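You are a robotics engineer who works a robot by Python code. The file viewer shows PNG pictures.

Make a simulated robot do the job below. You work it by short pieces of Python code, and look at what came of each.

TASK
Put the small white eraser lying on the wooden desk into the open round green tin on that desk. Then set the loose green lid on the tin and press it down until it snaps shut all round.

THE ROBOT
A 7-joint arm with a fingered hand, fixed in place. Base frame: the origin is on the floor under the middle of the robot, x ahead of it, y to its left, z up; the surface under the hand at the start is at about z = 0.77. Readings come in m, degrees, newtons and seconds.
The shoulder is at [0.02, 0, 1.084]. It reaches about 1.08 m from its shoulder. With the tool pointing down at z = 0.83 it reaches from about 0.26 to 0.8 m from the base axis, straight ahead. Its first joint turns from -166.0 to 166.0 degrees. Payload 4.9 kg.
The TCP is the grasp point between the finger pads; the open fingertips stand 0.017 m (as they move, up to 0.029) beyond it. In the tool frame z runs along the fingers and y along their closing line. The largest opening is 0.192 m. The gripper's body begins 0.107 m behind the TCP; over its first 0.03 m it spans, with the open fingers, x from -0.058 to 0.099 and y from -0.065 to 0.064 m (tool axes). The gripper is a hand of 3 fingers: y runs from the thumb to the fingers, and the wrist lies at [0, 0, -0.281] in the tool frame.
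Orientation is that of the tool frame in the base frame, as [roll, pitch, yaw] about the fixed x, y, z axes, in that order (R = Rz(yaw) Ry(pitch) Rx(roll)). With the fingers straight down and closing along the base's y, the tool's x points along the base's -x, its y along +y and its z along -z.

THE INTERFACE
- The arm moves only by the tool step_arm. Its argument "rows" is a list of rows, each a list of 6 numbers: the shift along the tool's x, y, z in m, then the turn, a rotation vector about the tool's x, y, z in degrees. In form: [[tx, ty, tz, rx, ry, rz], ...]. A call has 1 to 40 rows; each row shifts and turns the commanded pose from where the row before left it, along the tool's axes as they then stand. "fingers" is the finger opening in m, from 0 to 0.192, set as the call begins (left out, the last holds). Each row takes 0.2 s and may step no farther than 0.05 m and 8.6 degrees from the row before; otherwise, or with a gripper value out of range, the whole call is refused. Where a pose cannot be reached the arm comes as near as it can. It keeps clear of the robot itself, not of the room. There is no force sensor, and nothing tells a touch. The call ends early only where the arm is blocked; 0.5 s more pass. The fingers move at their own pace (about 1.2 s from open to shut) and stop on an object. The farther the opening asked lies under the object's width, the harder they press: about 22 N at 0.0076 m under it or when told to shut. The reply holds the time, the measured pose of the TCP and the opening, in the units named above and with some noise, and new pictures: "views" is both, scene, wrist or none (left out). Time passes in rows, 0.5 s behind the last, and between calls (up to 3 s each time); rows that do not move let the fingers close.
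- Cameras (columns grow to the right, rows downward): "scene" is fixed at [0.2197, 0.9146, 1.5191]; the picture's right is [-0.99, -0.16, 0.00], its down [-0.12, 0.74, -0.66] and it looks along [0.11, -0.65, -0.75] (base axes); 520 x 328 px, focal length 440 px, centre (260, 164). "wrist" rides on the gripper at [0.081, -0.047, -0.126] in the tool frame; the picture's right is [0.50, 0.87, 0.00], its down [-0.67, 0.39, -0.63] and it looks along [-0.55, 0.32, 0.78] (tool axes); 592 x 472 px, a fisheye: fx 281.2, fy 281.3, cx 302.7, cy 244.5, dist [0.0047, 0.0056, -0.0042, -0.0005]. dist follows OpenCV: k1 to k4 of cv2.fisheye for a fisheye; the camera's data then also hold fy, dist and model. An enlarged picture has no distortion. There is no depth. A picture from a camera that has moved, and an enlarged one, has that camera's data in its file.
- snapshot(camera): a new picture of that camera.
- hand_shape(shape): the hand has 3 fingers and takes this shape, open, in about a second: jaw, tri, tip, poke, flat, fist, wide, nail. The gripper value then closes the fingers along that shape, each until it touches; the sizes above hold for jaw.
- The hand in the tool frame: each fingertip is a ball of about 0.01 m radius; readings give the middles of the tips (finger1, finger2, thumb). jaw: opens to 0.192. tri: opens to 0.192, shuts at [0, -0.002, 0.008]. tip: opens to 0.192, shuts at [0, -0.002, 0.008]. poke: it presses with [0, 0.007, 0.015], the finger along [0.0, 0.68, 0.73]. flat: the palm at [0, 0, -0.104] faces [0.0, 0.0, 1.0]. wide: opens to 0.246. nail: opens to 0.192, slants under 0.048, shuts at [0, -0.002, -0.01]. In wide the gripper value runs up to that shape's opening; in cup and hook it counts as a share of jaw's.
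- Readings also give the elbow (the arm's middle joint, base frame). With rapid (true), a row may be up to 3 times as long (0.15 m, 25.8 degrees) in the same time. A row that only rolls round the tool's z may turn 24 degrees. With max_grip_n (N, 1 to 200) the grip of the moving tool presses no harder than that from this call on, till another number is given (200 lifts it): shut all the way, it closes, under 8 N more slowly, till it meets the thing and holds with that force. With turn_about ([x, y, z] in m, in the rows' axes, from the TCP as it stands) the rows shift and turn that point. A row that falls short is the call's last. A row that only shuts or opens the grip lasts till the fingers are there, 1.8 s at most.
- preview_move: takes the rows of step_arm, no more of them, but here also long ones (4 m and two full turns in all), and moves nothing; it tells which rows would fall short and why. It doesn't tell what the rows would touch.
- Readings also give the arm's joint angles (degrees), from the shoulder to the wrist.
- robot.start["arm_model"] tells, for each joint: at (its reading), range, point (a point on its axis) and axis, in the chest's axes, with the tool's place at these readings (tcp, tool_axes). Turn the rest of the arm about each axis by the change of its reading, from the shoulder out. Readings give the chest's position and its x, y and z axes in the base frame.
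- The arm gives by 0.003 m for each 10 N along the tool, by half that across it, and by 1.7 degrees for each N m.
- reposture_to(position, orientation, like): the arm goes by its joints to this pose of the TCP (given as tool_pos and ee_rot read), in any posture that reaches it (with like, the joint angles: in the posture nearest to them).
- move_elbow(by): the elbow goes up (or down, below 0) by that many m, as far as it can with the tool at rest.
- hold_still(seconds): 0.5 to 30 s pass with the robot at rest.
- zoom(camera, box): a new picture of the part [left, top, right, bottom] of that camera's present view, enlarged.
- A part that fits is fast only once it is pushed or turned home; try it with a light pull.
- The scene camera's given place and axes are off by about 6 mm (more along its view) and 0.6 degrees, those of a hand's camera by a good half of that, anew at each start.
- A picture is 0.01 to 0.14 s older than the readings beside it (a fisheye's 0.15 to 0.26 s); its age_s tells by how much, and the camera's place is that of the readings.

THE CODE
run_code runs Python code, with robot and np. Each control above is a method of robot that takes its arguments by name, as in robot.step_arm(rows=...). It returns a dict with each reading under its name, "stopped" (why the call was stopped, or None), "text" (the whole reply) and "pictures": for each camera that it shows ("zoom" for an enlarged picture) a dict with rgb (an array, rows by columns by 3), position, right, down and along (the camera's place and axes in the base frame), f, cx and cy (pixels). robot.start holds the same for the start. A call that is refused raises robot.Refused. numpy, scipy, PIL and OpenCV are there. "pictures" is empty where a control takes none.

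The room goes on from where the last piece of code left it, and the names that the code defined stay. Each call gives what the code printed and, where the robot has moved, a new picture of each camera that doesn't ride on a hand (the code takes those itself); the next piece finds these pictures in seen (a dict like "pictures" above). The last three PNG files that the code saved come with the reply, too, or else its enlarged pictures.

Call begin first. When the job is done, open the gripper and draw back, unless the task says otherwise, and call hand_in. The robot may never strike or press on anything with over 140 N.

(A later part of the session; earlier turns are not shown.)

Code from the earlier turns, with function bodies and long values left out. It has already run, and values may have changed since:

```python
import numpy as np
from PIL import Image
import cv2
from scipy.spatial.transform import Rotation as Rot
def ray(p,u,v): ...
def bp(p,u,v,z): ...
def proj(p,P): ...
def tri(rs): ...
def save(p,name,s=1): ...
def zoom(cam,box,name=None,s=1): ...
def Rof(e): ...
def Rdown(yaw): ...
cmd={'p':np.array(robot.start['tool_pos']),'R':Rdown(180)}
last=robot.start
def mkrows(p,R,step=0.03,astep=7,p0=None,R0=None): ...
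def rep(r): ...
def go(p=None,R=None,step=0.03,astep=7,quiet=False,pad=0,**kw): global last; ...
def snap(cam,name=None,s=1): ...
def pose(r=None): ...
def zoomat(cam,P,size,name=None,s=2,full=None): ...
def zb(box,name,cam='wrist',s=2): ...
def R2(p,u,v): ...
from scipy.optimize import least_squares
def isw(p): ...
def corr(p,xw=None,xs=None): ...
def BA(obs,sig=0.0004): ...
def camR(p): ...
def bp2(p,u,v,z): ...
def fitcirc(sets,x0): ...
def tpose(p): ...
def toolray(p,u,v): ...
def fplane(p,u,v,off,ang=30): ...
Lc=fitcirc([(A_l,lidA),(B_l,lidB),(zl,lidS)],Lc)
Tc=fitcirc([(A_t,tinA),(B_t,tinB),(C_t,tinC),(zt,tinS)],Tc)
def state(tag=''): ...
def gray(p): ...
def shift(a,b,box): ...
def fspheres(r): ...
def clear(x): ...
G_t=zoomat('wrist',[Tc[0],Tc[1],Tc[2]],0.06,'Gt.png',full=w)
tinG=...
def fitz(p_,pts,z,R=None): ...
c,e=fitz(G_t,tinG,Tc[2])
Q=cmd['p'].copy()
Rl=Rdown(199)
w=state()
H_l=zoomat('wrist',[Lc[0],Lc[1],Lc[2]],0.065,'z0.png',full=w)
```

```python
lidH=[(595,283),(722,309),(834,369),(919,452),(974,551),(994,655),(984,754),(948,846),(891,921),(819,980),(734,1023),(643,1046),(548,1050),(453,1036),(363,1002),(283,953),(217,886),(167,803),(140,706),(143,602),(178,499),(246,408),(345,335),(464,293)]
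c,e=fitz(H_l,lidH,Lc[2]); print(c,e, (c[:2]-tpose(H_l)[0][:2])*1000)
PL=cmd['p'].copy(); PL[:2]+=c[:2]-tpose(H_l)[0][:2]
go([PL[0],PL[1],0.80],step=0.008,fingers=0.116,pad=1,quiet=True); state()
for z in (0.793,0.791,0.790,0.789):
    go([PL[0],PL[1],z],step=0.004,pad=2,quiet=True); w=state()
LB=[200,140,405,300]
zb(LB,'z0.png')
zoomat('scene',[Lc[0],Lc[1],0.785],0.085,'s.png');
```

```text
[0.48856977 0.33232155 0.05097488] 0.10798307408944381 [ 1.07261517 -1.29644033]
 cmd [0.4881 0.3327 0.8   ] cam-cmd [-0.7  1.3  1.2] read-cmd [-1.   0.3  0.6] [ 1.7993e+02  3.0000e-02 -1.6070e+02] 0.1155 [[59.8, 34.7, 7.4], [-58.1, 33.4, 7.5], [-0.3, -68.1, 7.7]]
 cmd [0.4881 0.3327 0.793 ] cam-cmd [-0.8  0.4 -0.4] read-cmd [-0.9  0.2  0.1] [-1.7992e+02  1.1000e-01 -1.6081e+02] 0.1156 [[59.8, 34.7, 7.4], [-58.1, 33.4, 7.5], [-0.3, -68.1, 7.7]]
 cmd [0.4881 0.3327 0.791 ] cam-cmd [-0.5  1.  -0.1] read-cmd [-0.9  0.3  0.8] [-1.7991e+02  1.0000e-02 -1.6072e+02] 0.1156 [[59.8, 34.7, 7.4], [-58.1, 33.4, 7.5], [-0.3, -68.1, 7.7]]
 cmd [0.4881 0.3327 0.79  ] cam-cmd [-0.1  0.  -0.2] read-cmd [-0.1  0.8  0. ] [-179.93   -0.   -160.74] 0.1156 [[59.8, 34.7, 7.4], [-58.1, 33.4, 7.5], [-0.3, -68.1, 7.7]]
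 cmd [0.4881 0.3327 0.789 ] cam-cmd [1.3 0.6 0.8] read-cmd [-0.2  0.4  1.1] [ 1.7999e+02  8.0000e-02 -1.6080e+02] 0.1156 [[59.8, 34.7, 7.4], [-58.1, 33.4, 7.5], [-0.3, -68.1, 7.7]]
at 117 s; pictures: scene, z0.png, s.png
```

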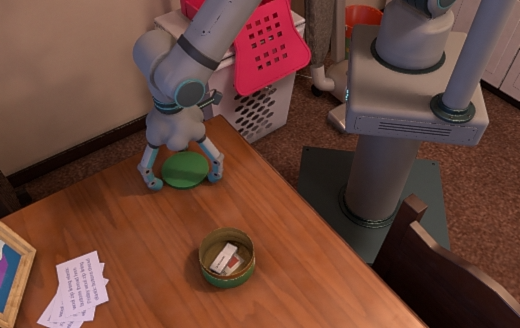

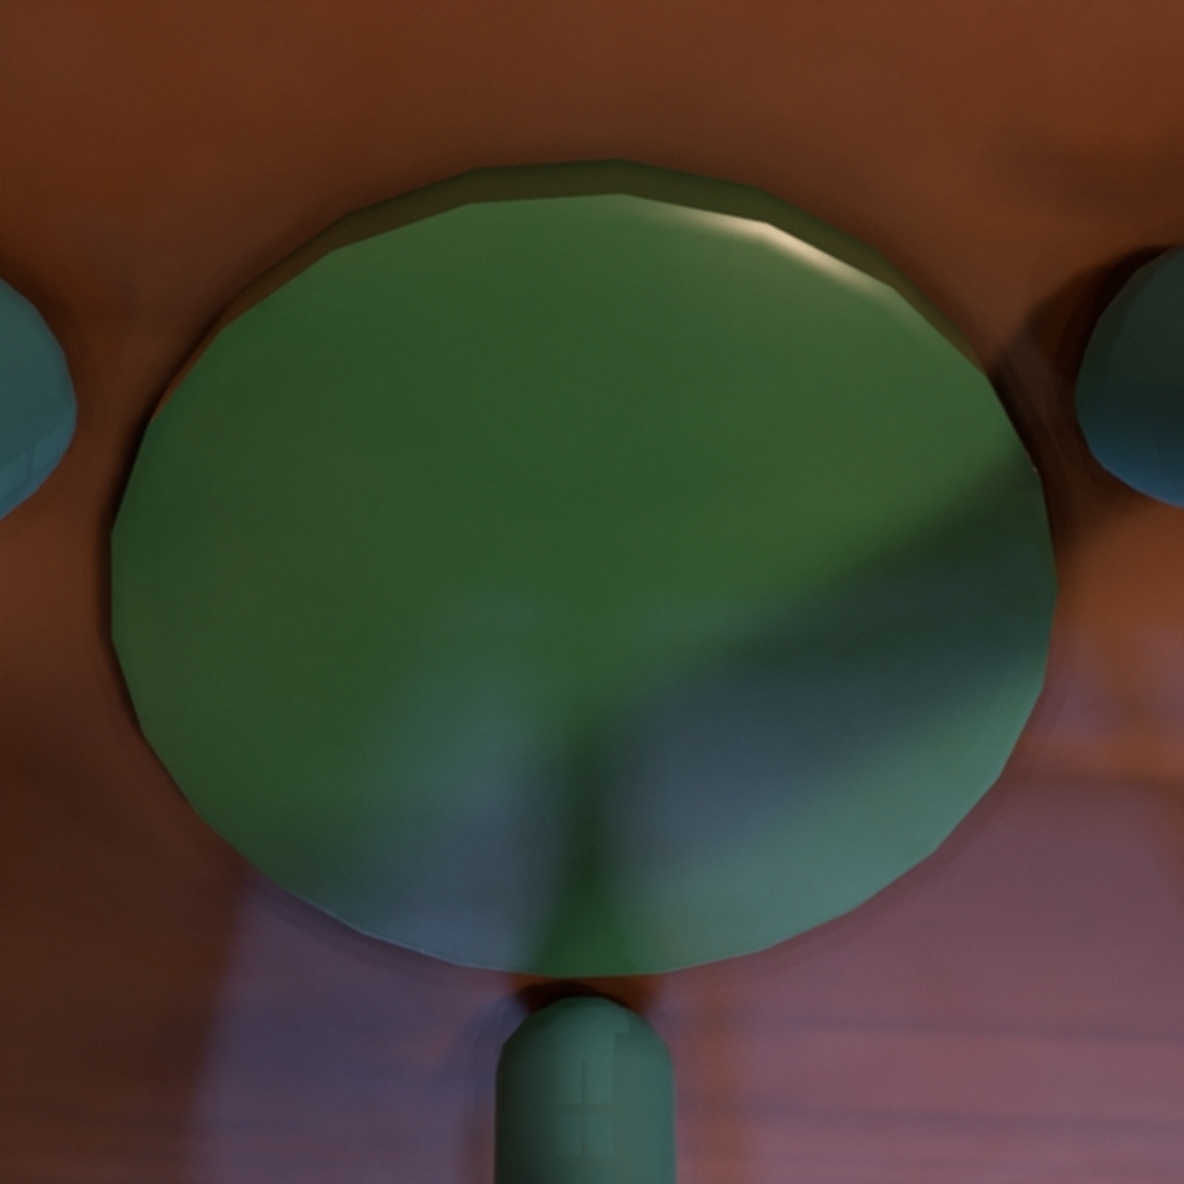

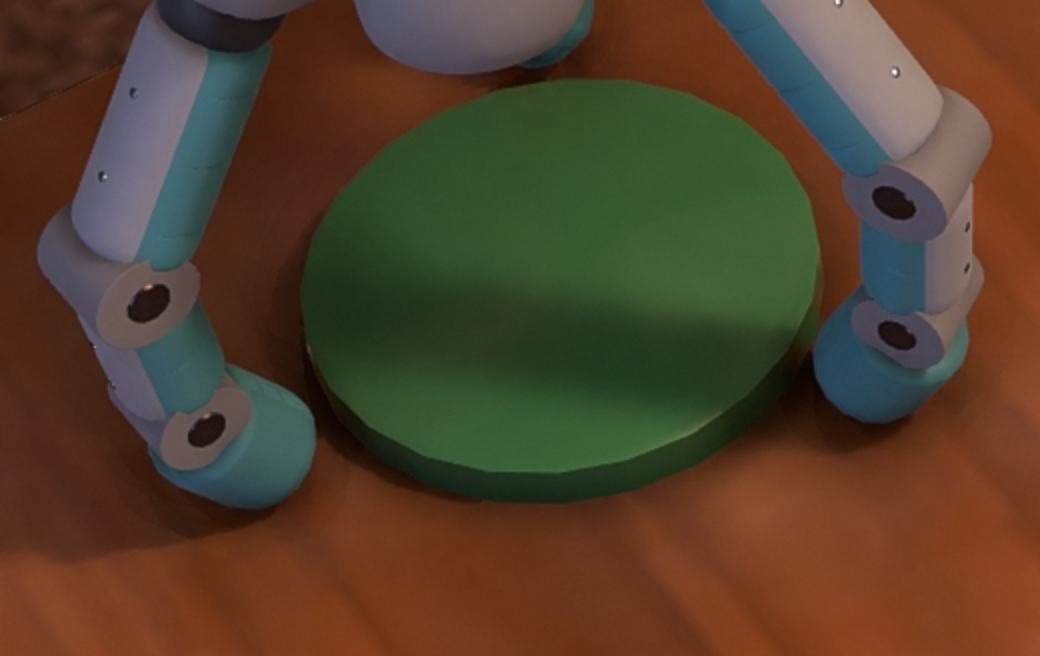

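```python
go([PL[0],PL[1],0.7872],step=0.0005,fingers=0.0,max_grip_n=5,pad=7,quiet=True); w=state()
I0=zb(LB,'z0.png')
go([PL[0],PL[1],0.802],step=0.003,pad=2,quiet=True); w=state()
I1=zb(LB,'z1.png')
zoomat('scene',[Lc[0],Lc[1],0.785],0.085,'s.png');
```

```text
cmd [0.4881 0.3327 0.7872] cam-cmd [ 0.5 -0.4  0.4] read-cmd [-0.4 -0.5  0.7] [ 1.7995e+02  6.0000e-02 -1.6078e+02] 0.0989 [[52.9, 31.3, 7.7], [-51.3, 30.0, 6.6], [-0.1, -57.7, 8.2]]
 cmd [0.4881 0.3327 0.802 ] cam-cmd [ 0.7 -0.2  0.3] read-cmd [-0.7  0.2 -0.9] [-1.7996e+02  6.0000e-02 -1.6081e+02] 0.0696 [[39.3, 22.8, 7.7], [-38.0, 22.3, 6.5], [-0.2, -44.5, 7.9]]
at 123 s; pictures: scene, z0.png, z1.png, s.png
```

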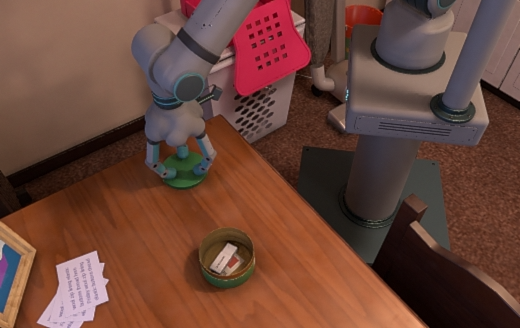

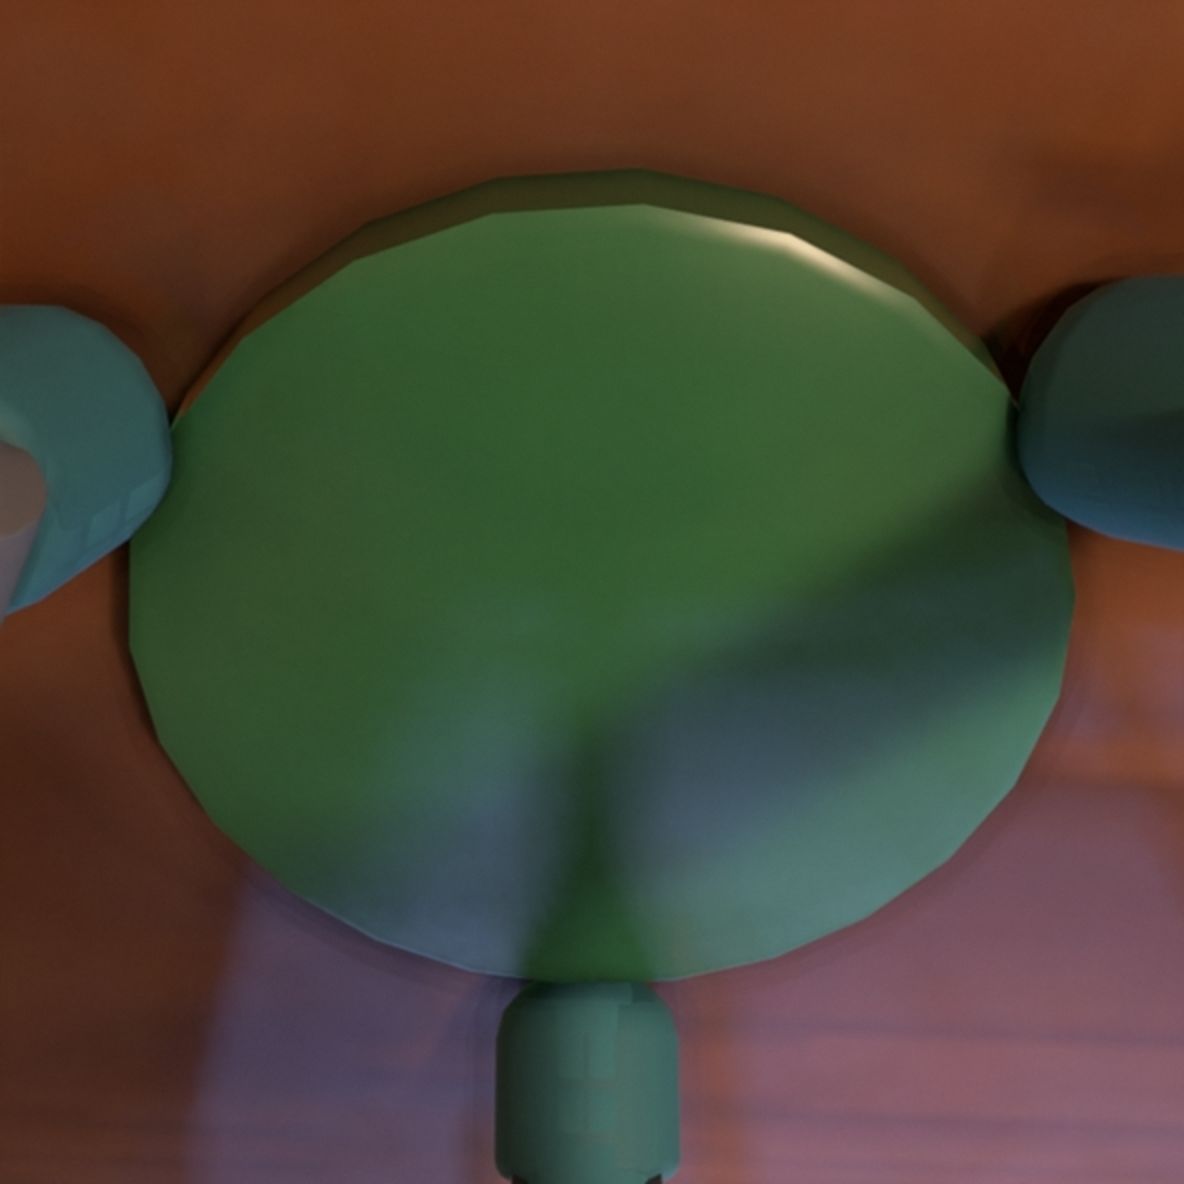

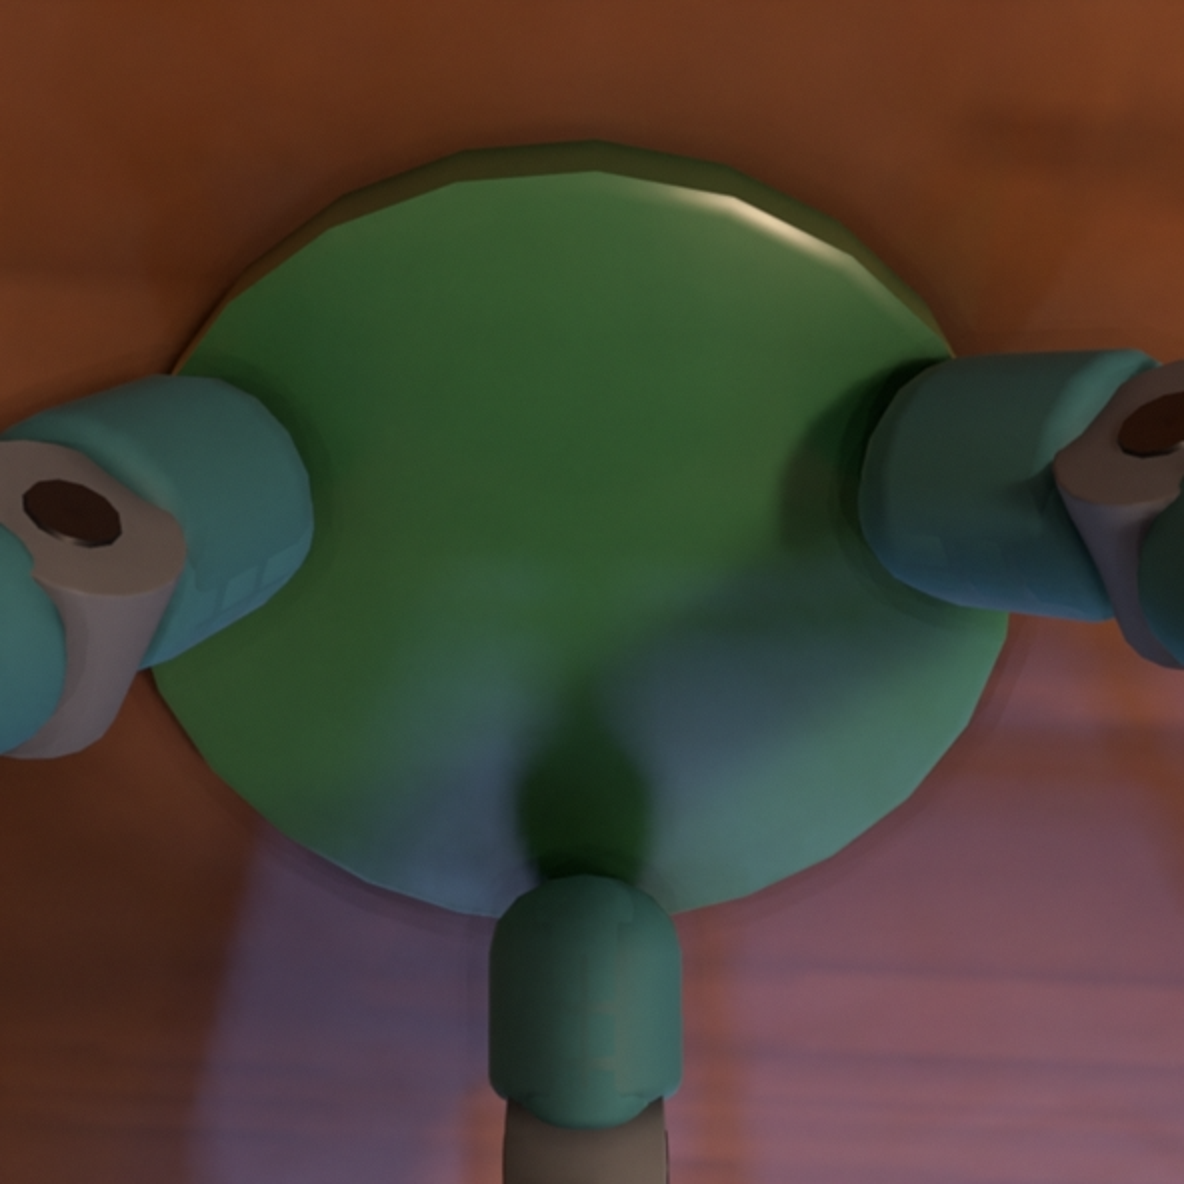

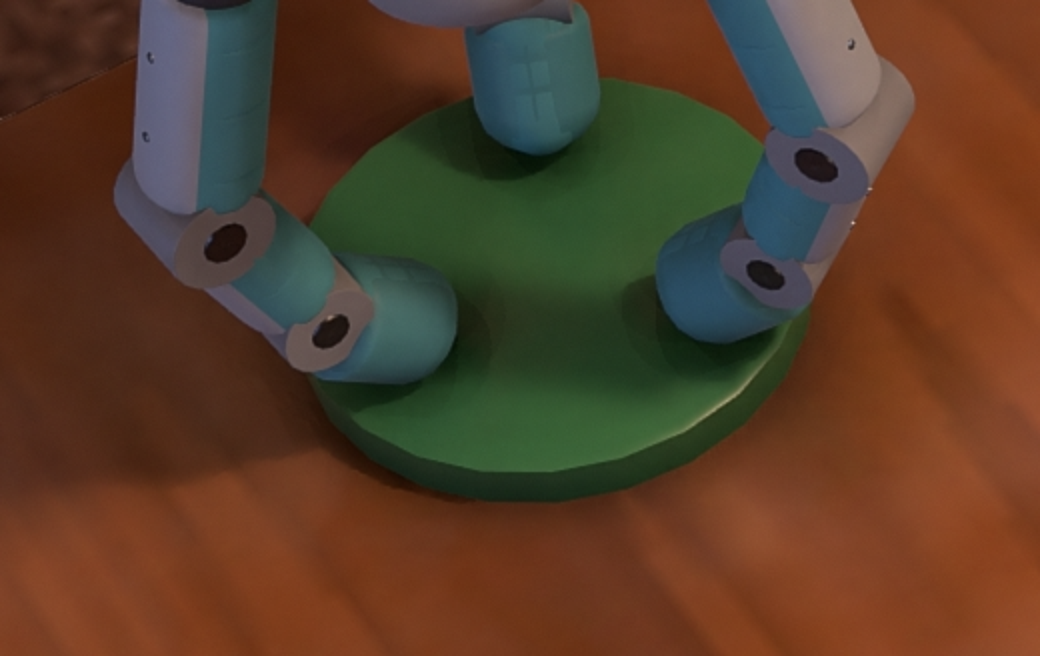

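```python
go([PL[0],PL[1],0.806],fingers=0.118,pad=6,quiet=True); state()
lidI=[(643,204),(790,233),(914,299),(1075,598),(1060,696),(1016,785),(948,860),(866,918),(774,958),(675,980),(470,970),(375,938),(290,889),(216,824),(161,743),(129,648),(242,341),(355,261),(493,214)]
for z in (0.779,0.780,0.781,0.782): print(z,fitz(I0,lidI,z), [ (zz,round(float(np.hypot(*(bp2(I0,643,168,zz)[:2]-bp2(I0,643,204,z)[:2])))*1000,2)) for zz in (z-0.008,z-0.009,z-0.010,z-0.011)])
go([PL[0],PL[1],0.792],step=0.005,pad=2,quiet=True); state()
z0=zb(LB,None)
for z in (0.790,0.789,0.788,0.787,0.786,0.785):
    go([PL[0],PL[1],z],step=0.004,pad=2,quiet=True); w=state()
    z1=zb(LB,None); print('   ',shift(z0,z1,(60,430,520,510)),shift(z0,z1,(120,60,480,170))); 
```

```text
cmd [0.4881 0.3327 0.806 ] cam-cmd [-0.4 -0.6 -0.8] read-cmd [ 0.6 -0.9 -1.5] [-1.8000e+02  1.0000e-02 -1.6078e+02] 0.1178 [[58.8, 34.2, 8.4], [-59.7, 33.4, 7.7], [-0.3, -68.4, 8.5]]
0.779 (array([0.48774526, 0.33503985, 0.05186975]), np.float64(0.12005147220129567)) [(0.771, 0.67), (0.77, 0.41), (0.769, 0.29), (0.768, 0.46)]
0.78 (array([0.48727775, 0.33448301, 0.05148125]), np.float64(0.11915230350549096)) [(0.772, 0.65), (0.771, 0.39), (0.77, 0.3), (0.769, 0.48)]
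0.781 (array([0.48681023, 0.33392617, 0.05109276]), np.float64(0.1182531348096736)) [(0.773, 0.62), (0.772, 0.37), (0.771, 0.3), (0.77, 0.49)]
0.782 (array([0.48634272, 0.33336933, 0.05070426]), np.float64(0.11735396611385929)) [(0.774, 0.6), (0.773, 0.36), (0.772, 0.31), (0.771, 0.51)]
 cmd [0.4881 0.3327 0.792 ] cam-cmd [ 0.6  0.5 -1.3] read-cmd [1.6 0.2 1.1] [-1.799e+02  8.000e-02 -1.608e+02] 0.1179 [[58.8, 34.2, 8.4], [-59.7, 33.4, 7.7], [-0.3, -68.4, 8.5]]
 cmd [0.4881 0.3327 0.79  ] cam-cmd [0.1 1.  0.4] read-cmd [-0.9  0.2 -1.8] [ 1.7996e+02  3.0000e-02 -1.6076e+02] 0.1179 [[58.8, 34.2, 8.4], [-59.7, 33.4, 7.7], [-0.3, -68.4, 8.5]]
    [-0.98  4.54] [-3.16  6.7 ]
 cmd [0.4881 0.3327 0.789 ] cam-cmd [-1.   0.7  0.9] read-cmd [ 0.8 -0.1 -0.4] [-1.7997e+02 -1.0000e-02 -1.6075e+02] 0.1178 [[59.1, 34.4, 6.9], [-58.2, 33.9, 8.1], [-0.3, -68.4, 8.5]]
    [-1.29  5.37] [-3.25  6.11]
 cmd [0.4881 0.3327 0.788 ] cam-cmd [-0.6  0.8  0.9] read-cmd [1.  0.1 0.8] [ 1.7994e+02 -1.5000e-01 -1.6083e+02] 0.1185 [[59.5, 34.4, 8.3], [-59.2, 34.6, 8.2], [-0.3, -68.4, 8.5]]
    [-0.43  5.14] [-3.    5.46]
 cmd [0.4881 0.3327 0.787 ] cam-cmd [-0.6  0.7  1.8] read-cmd [1.  0.1 1.6] [ 179.91   -0.18 -160.81] 0.1183 [[59.5, 34.4, 8.3], [-60.1, 34.9, 7.9], [-0.3, -68.4, 8.5]]
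    [-0.35  4.7 ] [-2.81  4.62]
 cmd [0.4881 0.3327 0.786 ] cam-cmd [0.6 1.  3.4] read-cmd [0.9 0.9 2.2] [ 1.7965e+02  1.2000e-01 -1.6092e+02] 0.119 [[59.8, 35.2, 7.9], [-60.0, 33.9, 8.2], [-0.3, -68.4, 8.5]]
    [-2.12  4.34] [-1.4   2.84]
 cmd [0.4881 0.3327 0.785 ] cam-cmd [0.4 1.4 4.1] read-cmd [0.9 1.2 2.9] [ 1.7956e+02  8.0000e-02 -1.6095e+02] 0.1184 [[60.0, 34.1, 8.3], [-60.0, 33.9, 8.2], [-0.3, -68.4, 8.5]]
    [-1.94  4.19] [-1.76  2.27]
at 132 s; pictures: scene, 231_zoom.png, 234_zoom.png, 237_zoom.png
```

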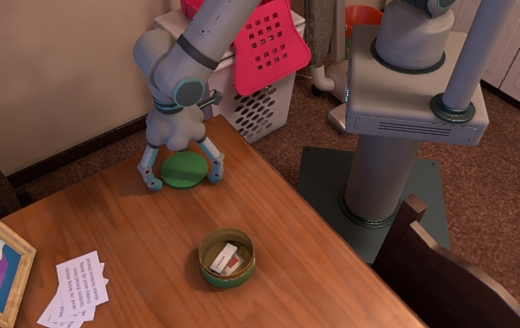

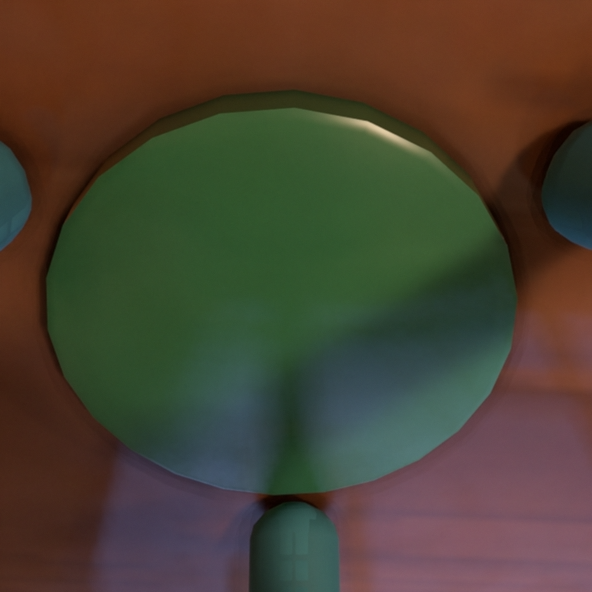

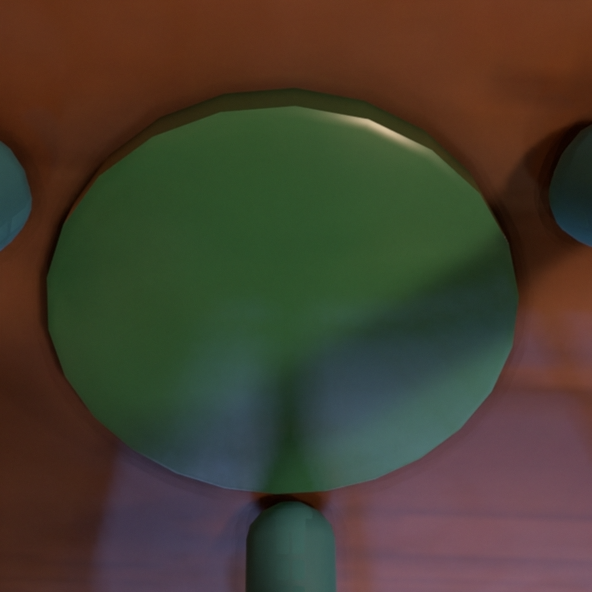

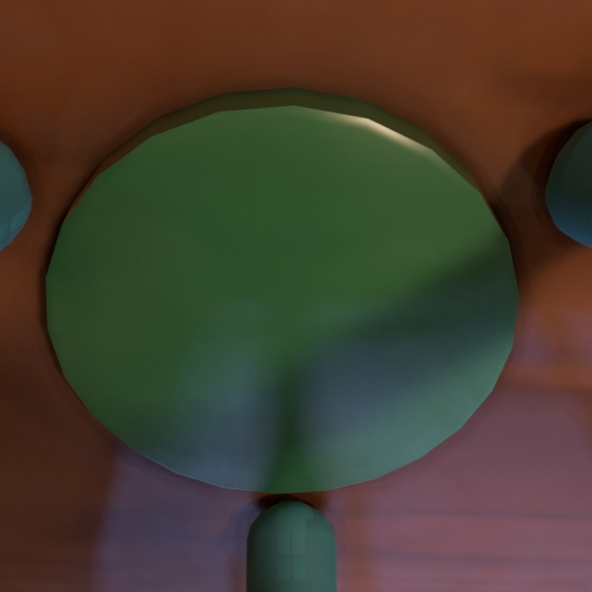

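```python
go([PL[0],PL[1],0.7895],pad=1,quiet=True)
go([PL[0]-0.0008,PL[1]+0.001,0.7895],fingers=0.108,pad=3,quiet=True); state()
PL=cmd['p'].copy()
go([PL[0],PL[1],0.787],pad=1,quiet=True); state()
go(fingers=0.0,max_grip_n=3,pad=10,quiet=True); state()
FB=[340,160,440,240]
def look(tag=''):
    state(tag); a=zoom('wrist',[150,130,450,330]); b=zoom('scene',[140,150,230,200]); return a,b
fr=[look()]
for z in (0.789,0.790,0.791,0.792):
    go([PL[0],PL[1],z],pad=2,quiet=True); fr.append(look())
    if last['finger_gap']<0.092: go(fingers=0.11,pad=3); break
for a,b in fr: print(shift(fr[0][0],a,(200,370,400,440)),shift(fr[0][1],b,(180,180,360,280)))
Image.fromarray(np.hstack([a['rgb'] for a,b in (fr[0],fr[-1])])).save('z0.png')
Image.fromarray(np.vstack([b['rgb'] for a,b in (fr[0],fr[-1])])).resize((1040,1312)).save('z1.png')
```

```text
cmd [0.4873 0.3337 0.7895] cam-cmd [ 1.   0.5 -0.6] read-cmd [ 1.2 -1.   0.8] [-1.7998e+02  4.0000e-02 -1.6081e+02] 0.1078 [[55.2, 31.5, 7.8], [-55.7, 32.2, 8.5], [0.4, -63.8, 8.1]]
 cmd [0.4873 0.3337 0.787 ] cam-cmd [0.1 0.3 2. ] read-cmd [-0.2 -0.1  0.6] [ 1.7989e+02 -1.0000e-02 -1.6072e+02] 0.1076 [[54.9, 31.0, 8.2], [-55.7, 32.2, 8.5], [0.4, -63.8, 8.1]]
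 cmd [0.4873 0.3337 0.787 ] cam-cmd [0.6 0.6 1.8] read-cmd [-0.1  0.3  0.6] [ 179.85    0.27 -160.86] 0.0998 [[51.5, 29.2, 6.6], [-53.1, 30.8, 8.6], [0.8, -60.1, 8.2]]
 cmd [0.4873 0.3337 0.787 ] cam-cmd [0.6 0.6 1.8] read-cmd [-0.1  0.3  0.6] [ 179.85    0.27 -160.86] 0.0998 [[51.5, 29.2, 6.6], [-53.1, 30.8, 8.6], [0.8, -60.1, 8.2]]
 cmd [0.4873 0.3337 0.789 ] cam-cmd [ 0.7  0.6 -0.1] read-cmd [ 0.   0.3 -1.3] [ 179.92    0.23 -160.87] 0.0998 [[51.2, 28.9, 7.3], [-53.1, 30.8, 8.6], [0.8, -60.1, 8.2]]
 cmd [0.4873 0.3337 0.79  ] cam-cmd [1.  0.6 1. ] read-cmd [ 1.  -0.4 -0.7] [-1.7996e+02  1.3000e-01 -1.6083e+02] 0.0997 [[51.2, 28.9, 7.3], [-53.1, 30.8, 8.6], [0.8, -60.1, 8.2]]
 cmd [0.4873 0.3337 0.791 ] cam-cmd [-0.1  1.5  0.7] read-cmd [0.3 0.5 1.7] [-1.8000e+02  8.0000e-02 -1.6084e+02] 0.0996 [[51.2, 28.9, 7.3], [-52.0, 30.5, 8.3], [0.8, -60.1, 8.2]]
 cmd [0.4873 0.3337 0.792 ] cam-cmd [ 1.7 -1.1  0.8] read-cmd [ 1.5 -0.6  0.5] [-1.7994e+02  8.0000e-02 -1.6075e+02] 0.0996 [[51.2, 28.9, 7.3], [-52.0, 30.5, 8.3], [0.8, -60.1, 8.2]]
[-0.   -0.01] [-0. -0.]
[ 0.03 -0.16] [-0.16 -0.04]
[ 0.05 -0.97] [-1.23 -0.58]
[ 0.23 -3.5 ] [-3.94 -0.96]
[ 0.28 -4.22] [-4.21 -3.24]
at 140 s; pictures: scene, z0.png, z1.png
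```

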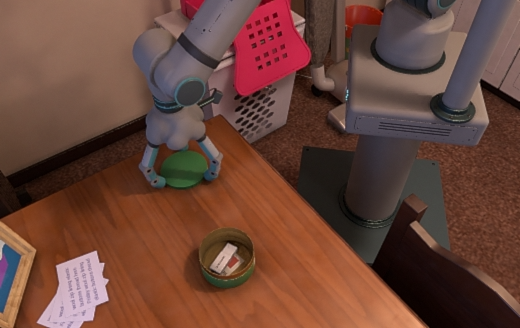

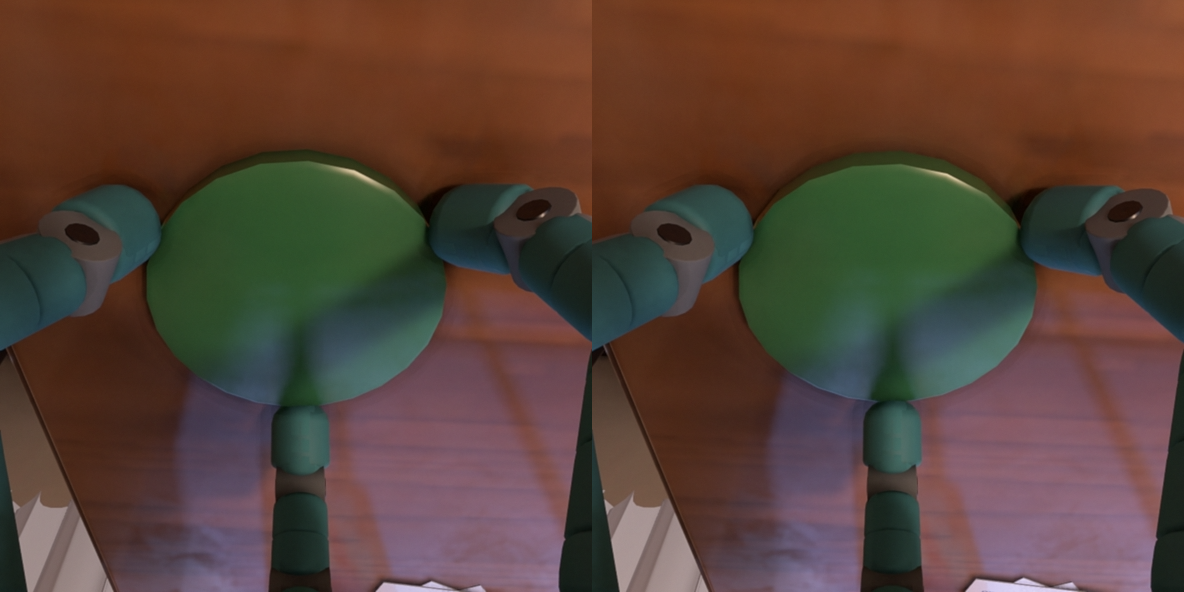

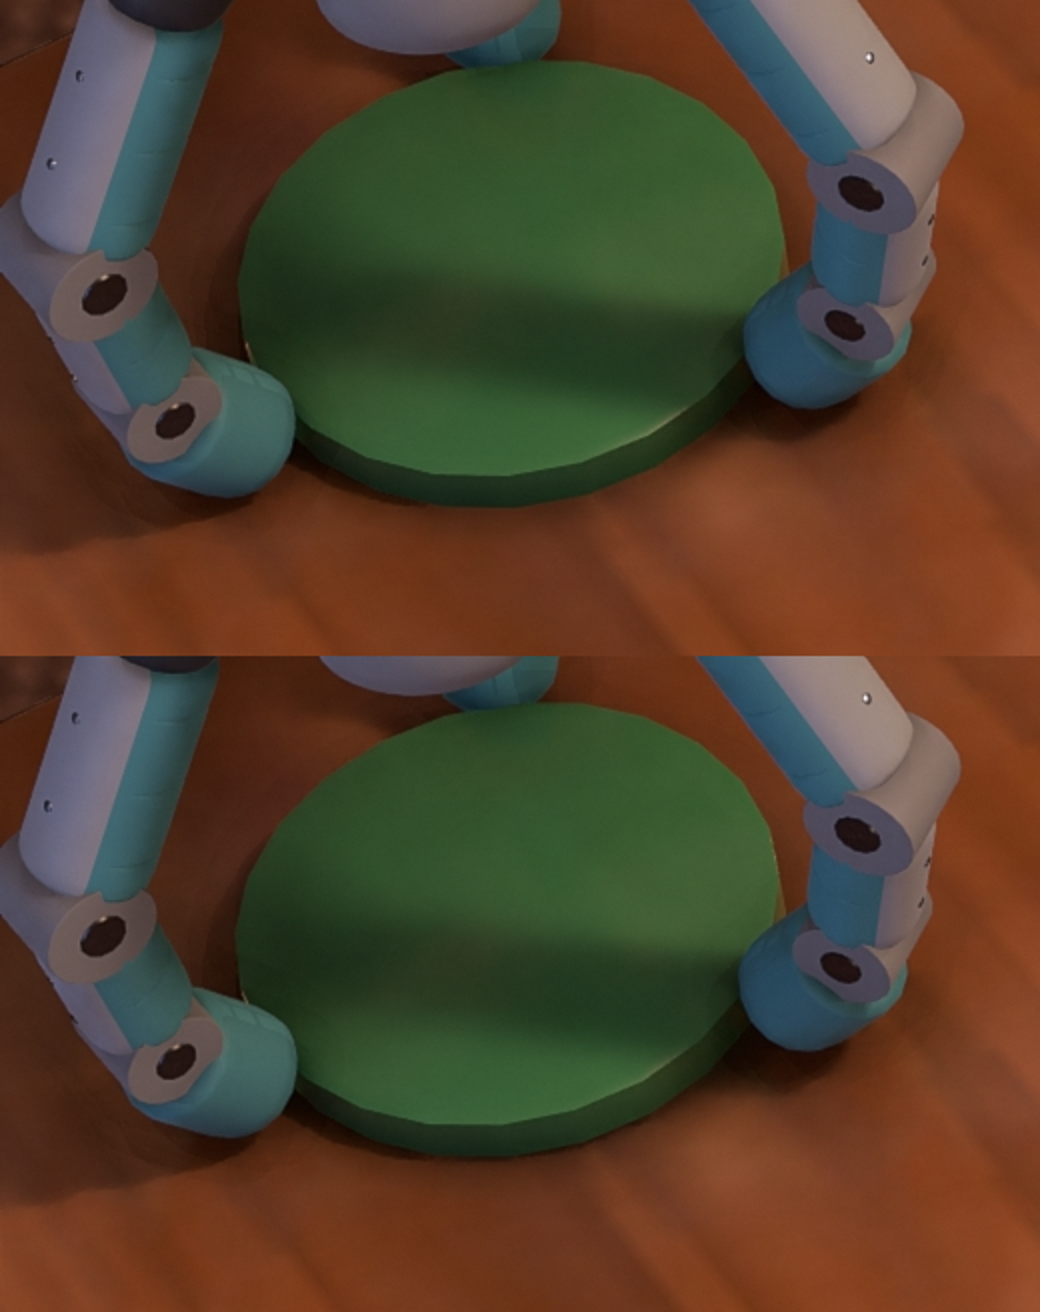

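```python
for z in (0.793,0.794,0.796):
    go([PL[0],PL[1],z],pad=2,quiet=True); fr.append(look())
    if last['finger_gap']<0.092: go(fingers=0.11,pad=3); break
for a,b in fr[4:]: print(shift(fr[0][0],a,(200,370,400,440)),shift(fr[0][1],b,(180,180,360,280)))
save(fr[-1][0],'z0.png',2); save(fr[-1][1],'z1.png',2)
```

```text
cmd [0.4873 0.3337 0.793 ] cam-cmd [ 0.  -0.2 -0.5] read-cmd [-0.8 -0.6 -0.3] [-1.7983e+02 -1.0000e-02 -1.6080e+02] 0.0996 [[51.2, 28.9, 7.3], [-52.0, 30.5, 8.3], [0.2, -59.3, 7.6]]
 cmd [0.4873 0.3337 0.794 ] cam-cmd [ 0.8 -1.1  0.3] read-cmd [-0.4 -0.8  0.2] [-1.7994e+02  5.0000e-02 -1.6083e+02] 0.0995 [[51.2, 28.9, 7.3], [-52.0, 30.5, 8.3], [0.2, -59.3, 7.6]]
 cmd [0.4873 0.3337 0.796 ] cam-cmd [ 0.  -0.9  1.3] read-cmd [ 0.3 -0.4  0.6] [ 1.8000e+02  1.7000e-01 -1.6078e+02] 0.097 [[48.6, 28.0, 7.2], [-50.0, 28.4, 7.7], [0.5, -58.0, 7.4]]
[ 0.28 -4.22] [-4.21 -3.24]
[-0.04 -5.34] [-2.1  -3.02]
[ 0.06 -6.38] [-2.72 -3.06]
[-0.11 -8.97] [-5.01 -0.78]
at 143 s; pictures: scene, z0.png, z1.png
```

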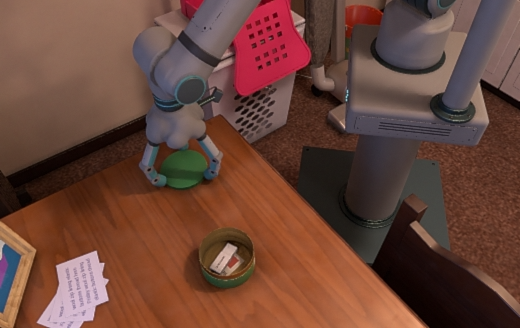

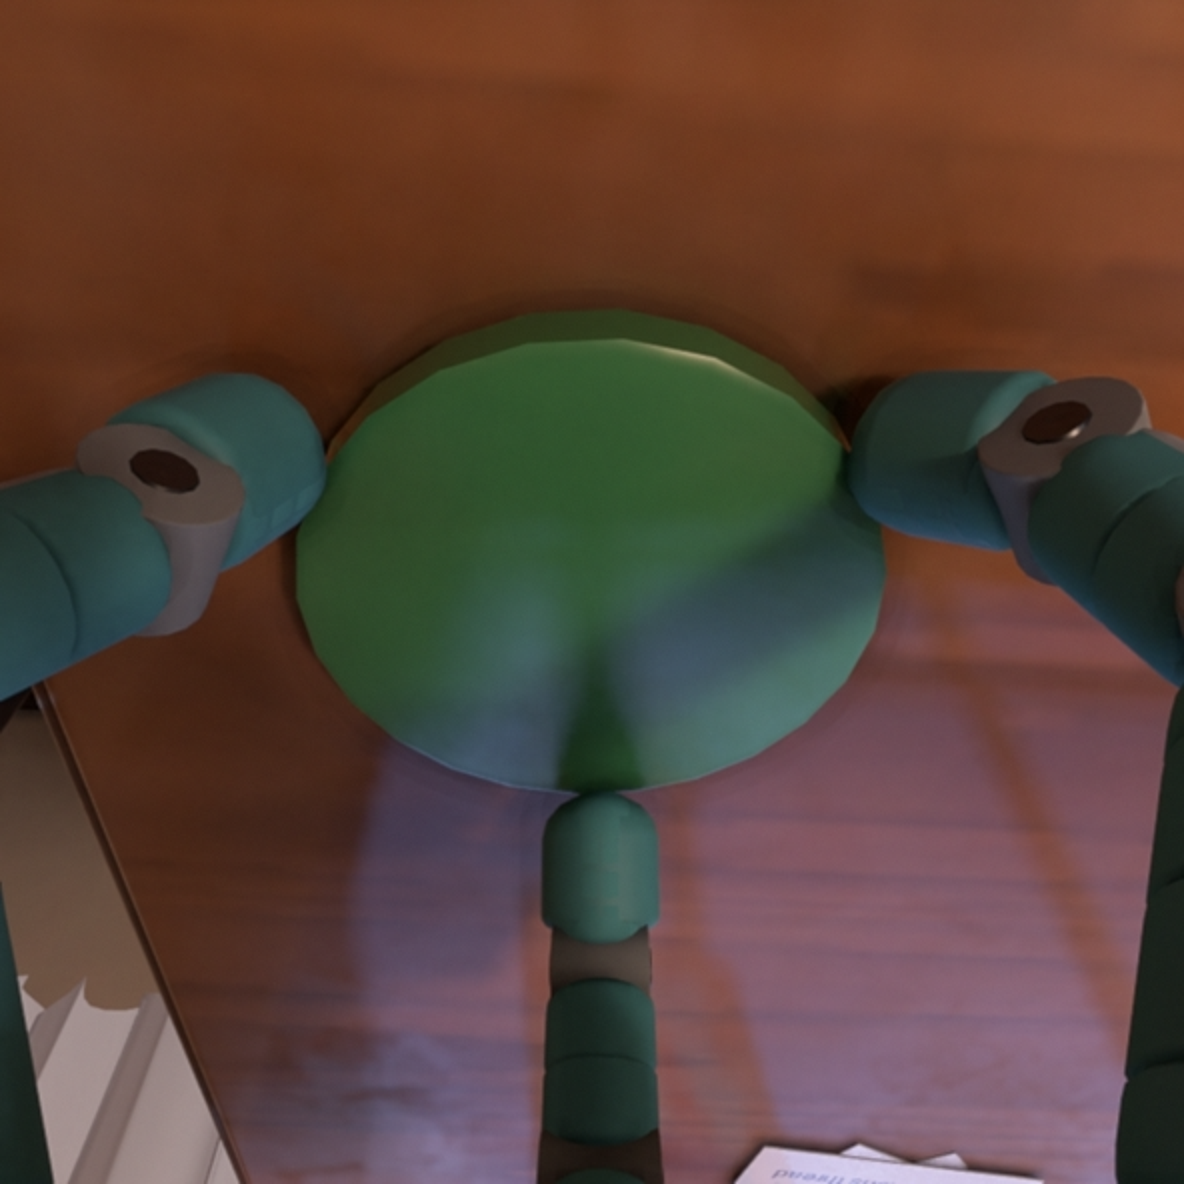

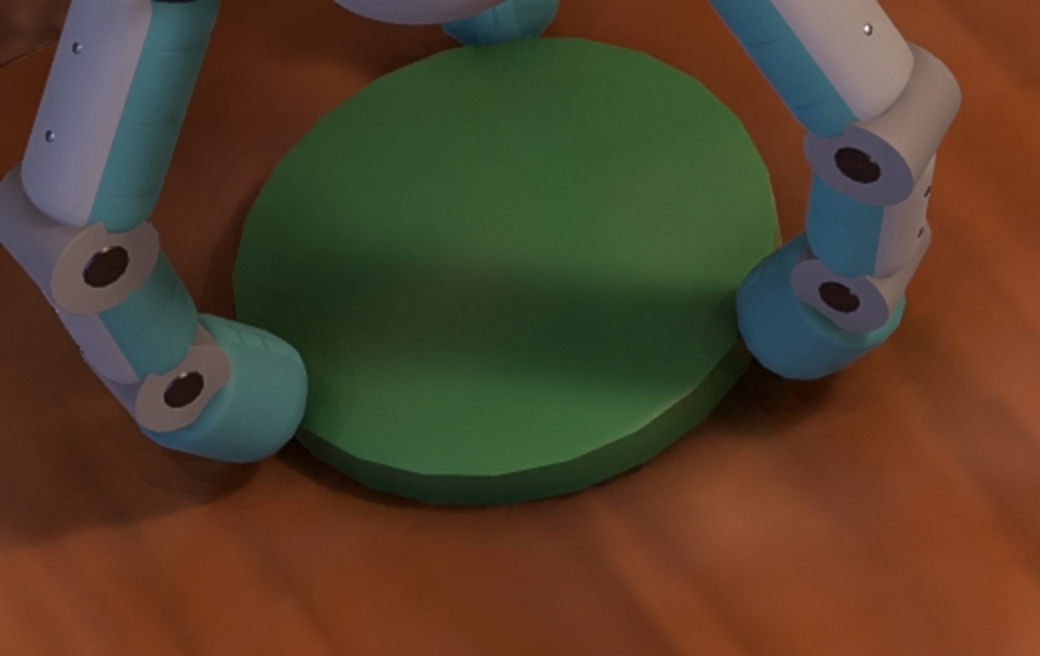

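```python
go([PL[0],PL[1],0.7925],step=0.002,pad=1,quiet=True)
go(fingers=0.110,pad=4,quiet=True)
go([PL[0],PL[1],0.790],pad=2,quiet=True); state()
from scipy.ndimage import map_coordinates,gaussian_filter
def polypts(x,R,n=24):
    a=x[5]+np.arange(n)*2*np.pi/n
    Pp=np.stack([R*np.cos(a),R*np.sin(a),0*a],1)
    return Pp@Rot.from_rotvec([x[3],x[4],0]).as_matrix().T+x[:3]
def fitpoly(p,x0,R,srch=(10,6,4,3),free=(0,1,2,3,4,5),name=None,mask=None,thr=1.2):
    q=corr(p); im=gaussian_filter(p['rgb'].astype(float),(0.9,0.9,0)); x=np.array(x0,float); free=list(free)
    ts=np.linspace(0.12,0.88,6)
    def samples(x):
        V=proj(q,polypts(x,R)); W=np.roll(V,-1,0)
        S=(V[:,None]*(1-ts[None,:,None])+W[:,None]*ts[None,:,None]).reshape(-1,2)
        T=(W-V); T/=np.linalg.norm(T,axis=1)[:,None]; N=np.repeat(np.stack([T[:,1],-T[:,0]],1),len(ts),0)
        return S,N
    for s_ in srch:
        S,N=samples(x); k=np.arange(-s_,s_+0.01,0.25)
        G=S[:,None]+N[:,None]*k[None,:,None]
        prof=np.stack([map_coordinates(im[...,c],[G[...,1],G[...,0]],order=1,mode='nearest') for c in range(3)],-1)
        g=np.linalg.norm(prof[:,4:]-prof[:,:-4],axis=2); j=g.argmax(1); ok=(g.max(1)>thr)&(j>0)&(j<g.shape[1]-1)
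        if mask is not None: ok&=mask(S)
        E_=S+N*k[2:-2][j][:,None]
        def res(y):
            xx=x.copy(); xx[free]=y; S2,N2=samples(xx); return ((E_-S2)*N2).sum(1)[ok]
        sol=least_squares(res,x[free],loss='cauchy',f_scale=0.5,x_scale=np.array([1e-3]*3+[1e-2]*3)[free]); x[free]=sol.x
    if name:
        I=cv2.resize(p['rgb'],None,fx=2,fy=2,interpolation=cv2.INTER_CUBIC)
        for v in proj(q,polypts(x,R)): cv2.circle(I,tuple(np.round(v*2+0.5).astype(int)),3,(255,255,0),-1)
        Image.fromarray(I).save(name)
    return x,float(np.mean(np.abs(sol.fun)<0.7)*ok.mean())
RL=0.0513
WB=[175,120,430,320]
J=zb(WB,None)
best=max((fitpoly(J,[0.4873,0.3340,0.7805,0,0,ph],RL) for ph in np.radians([0,4,8,12])),key=lambda t:t[1])
xl,ql=fitpoly(J,best[0],RL,name='z0.png')
def showlid(p,x,ql=0):
    tp,Rt=tpose(p); c=Rt.T@(x[:3]-tp); n=Rt.T@Rot.from_rotvec([x[3],x[4],0]).apply([0,0,1.])
    hs=[c[2]-(n[0]*RL*np.cos(a)+n[1]*RL*np.sin(a))/n[2] for a in np.radians([30,150,270])]
    print('   lid',np.round(x[:3],4),'tilt',np.round(np.degrees(x[3:5]),1),'ph',round(np.degrees(x[5]),1),'in tool',np.round(c*1000,1),'edge z at f1,f2,th',np.round(np.array(hs)*1000,1),'q',round(ql,2))
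showlid(J,xl,ql)
```

```text
cmd [0.4873 0.3337 0.79  ] cam-cmd [-0.2 -1.1 -0. ] read-cmd [1.1 0.1 0.4] [-1.7988e+02 -1.0000e-02 -1.6077e+02] 0.1097 [[56.5, 32.3, 7.6], [-56.6, 33.6, 7.9], [0.1, -64.7, 8.0]]
   lid [0.4893 0.3338 0.7819] tilt [-0.3  0.1] ph 13.6 in tool [-2.5  0.5  8.1] edge z at f1,f2,th [8.  8.3 8. ] q 0.97
at 146 s; pictures: scene, z0.png
```

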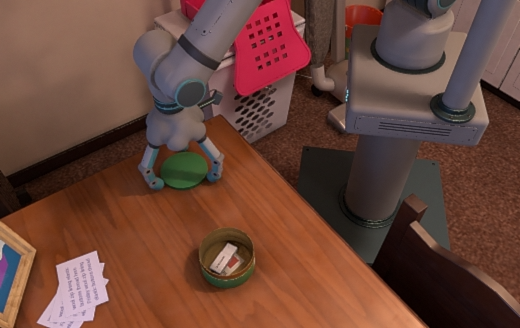

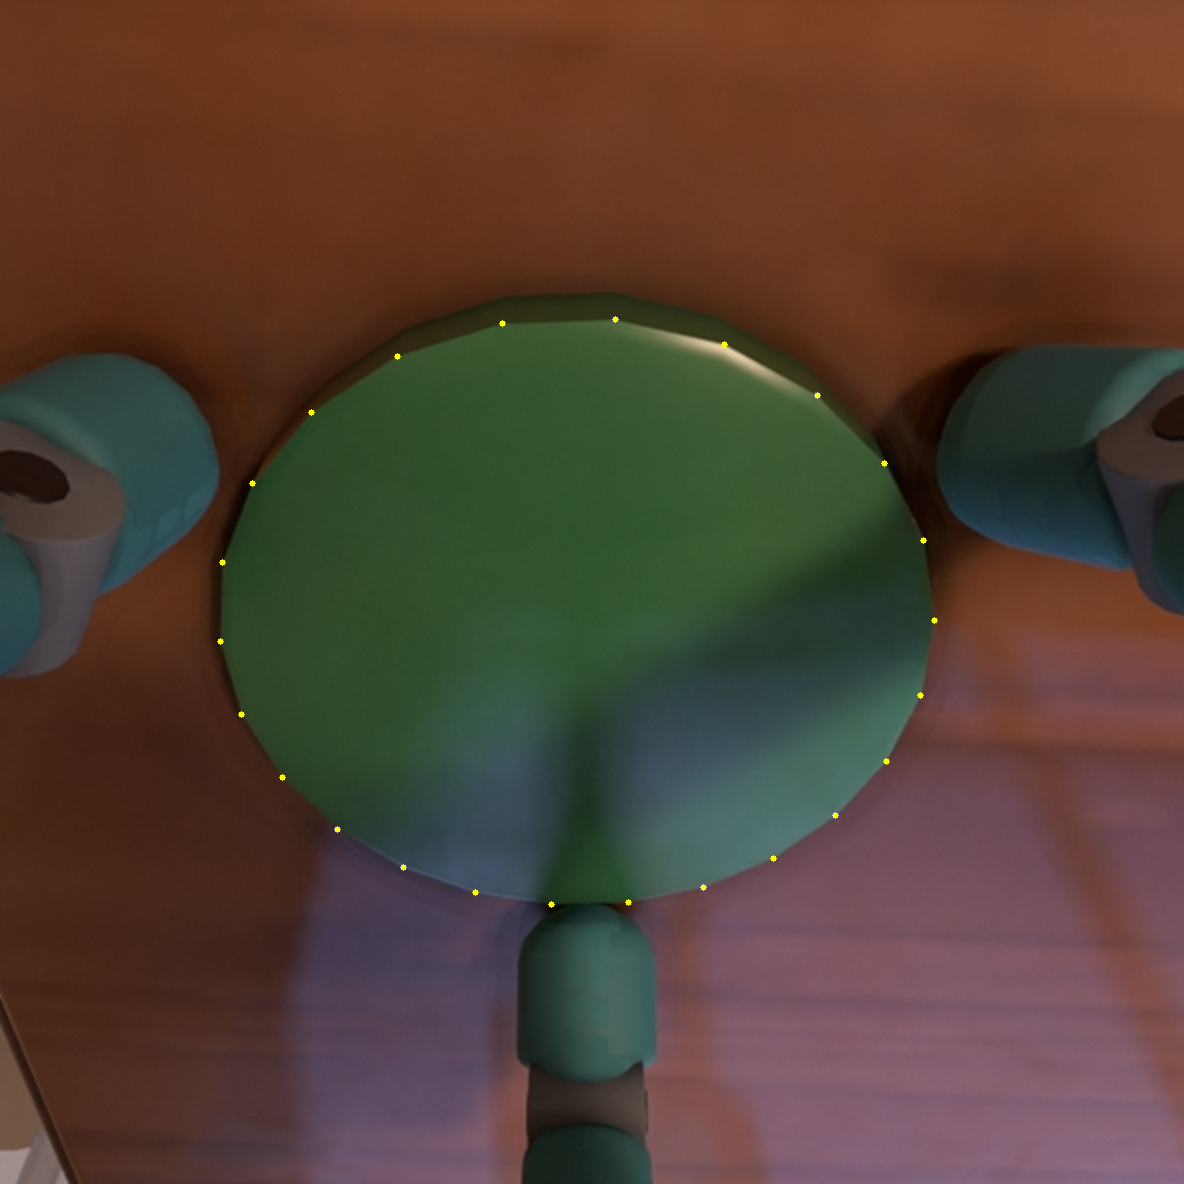

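```python
def track(p,x0,name=None,R=None):
    R=RL if R is None else R
    best=max((fitpoly(p,np.r_[x0[:5],x0[5]+dp],R) for dp in np.radians([-5,0,5])),key=lambda t:t[1])
    return fitpoly(p,best[0],R,srch=(3,3),name=name)
x,q_=track(I0,np.r_[0.487,0.334,0.781,0,0,xl[5]]); showlid(I0,x,q_)
x=xl.copy(); x[0]-=0.002
for a,b in fr:
    x,q_=track(a,x); showlid(a,x,q_)
```

```text
lid [0.487  0.334  0.7808] tilt [-0.2  0.1] ph 15.3 in tool [0.9 2.2 6.8] edge z at f1,f2,th [6.8 7.1 6.6] q 0.88
   lid [0.4894 0.335  0.7817] tilt [-0.1  0. ] ph 15.1 in tool [-1.6  0.2  7.1] edge z at f1,f2,th [6.9 7.4 6.9] q 0.86
   lid [0.4894 0.3349 0.7818] tilt [-0.1  0.1] ph 15.1 in tool [-1.6  0.1  7.1] edge z at f1,f2,th [6.9 7.4 7. ] q 0.88
   lid [0.4898 0.3348 0.7838] tilt [-0.4  0.6] ph 14.8 in tool [-1.7  0.1  7.3] edge z at f1,f2,th [6.7 7.9 7.2] q 0.87
   lid [0.4891 0.336  0.7839] tilt [-1.3  1.6] ph 14.7 in tool [-2.   0.2  7.8] edge z at f1,f2,th [6.6 9.7 7.2] q 0.85
   lid [0.4909 0.3334 0.7847] tilt [-1.6  1.8] ph 14.8 in tool [-2.1  0.2  8. ] edge z at f1,f2,th [ 6.7 10.2  7.2] q 0.84
   lid [0.4893 0.3343 0.7843] tilt [-2.8  1.8] ph 14.8 in tool [-2.2  0.1  8.3] edge z at f1,f2,th [ 7.1 11.1  6.6] q 0.85
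   lid [0.4901 0.3335 0.7858] tilt [-3.  2.] ph 14.6 in tool [-2.2  0.2  8.5] edge z at f1,f2,th [ 7.2 11.8  6.6] q 0.84
   lid [0.4899 0.3346 0.7876] tilt [-4.3  2.3] ph 14.0 in tool [-3.1  0.9  9.7] edge z at f1,f2,th [ 8.3 14.1  6.7] q 0.85
at 146 s; pictures: none, as the robot has not moved
```

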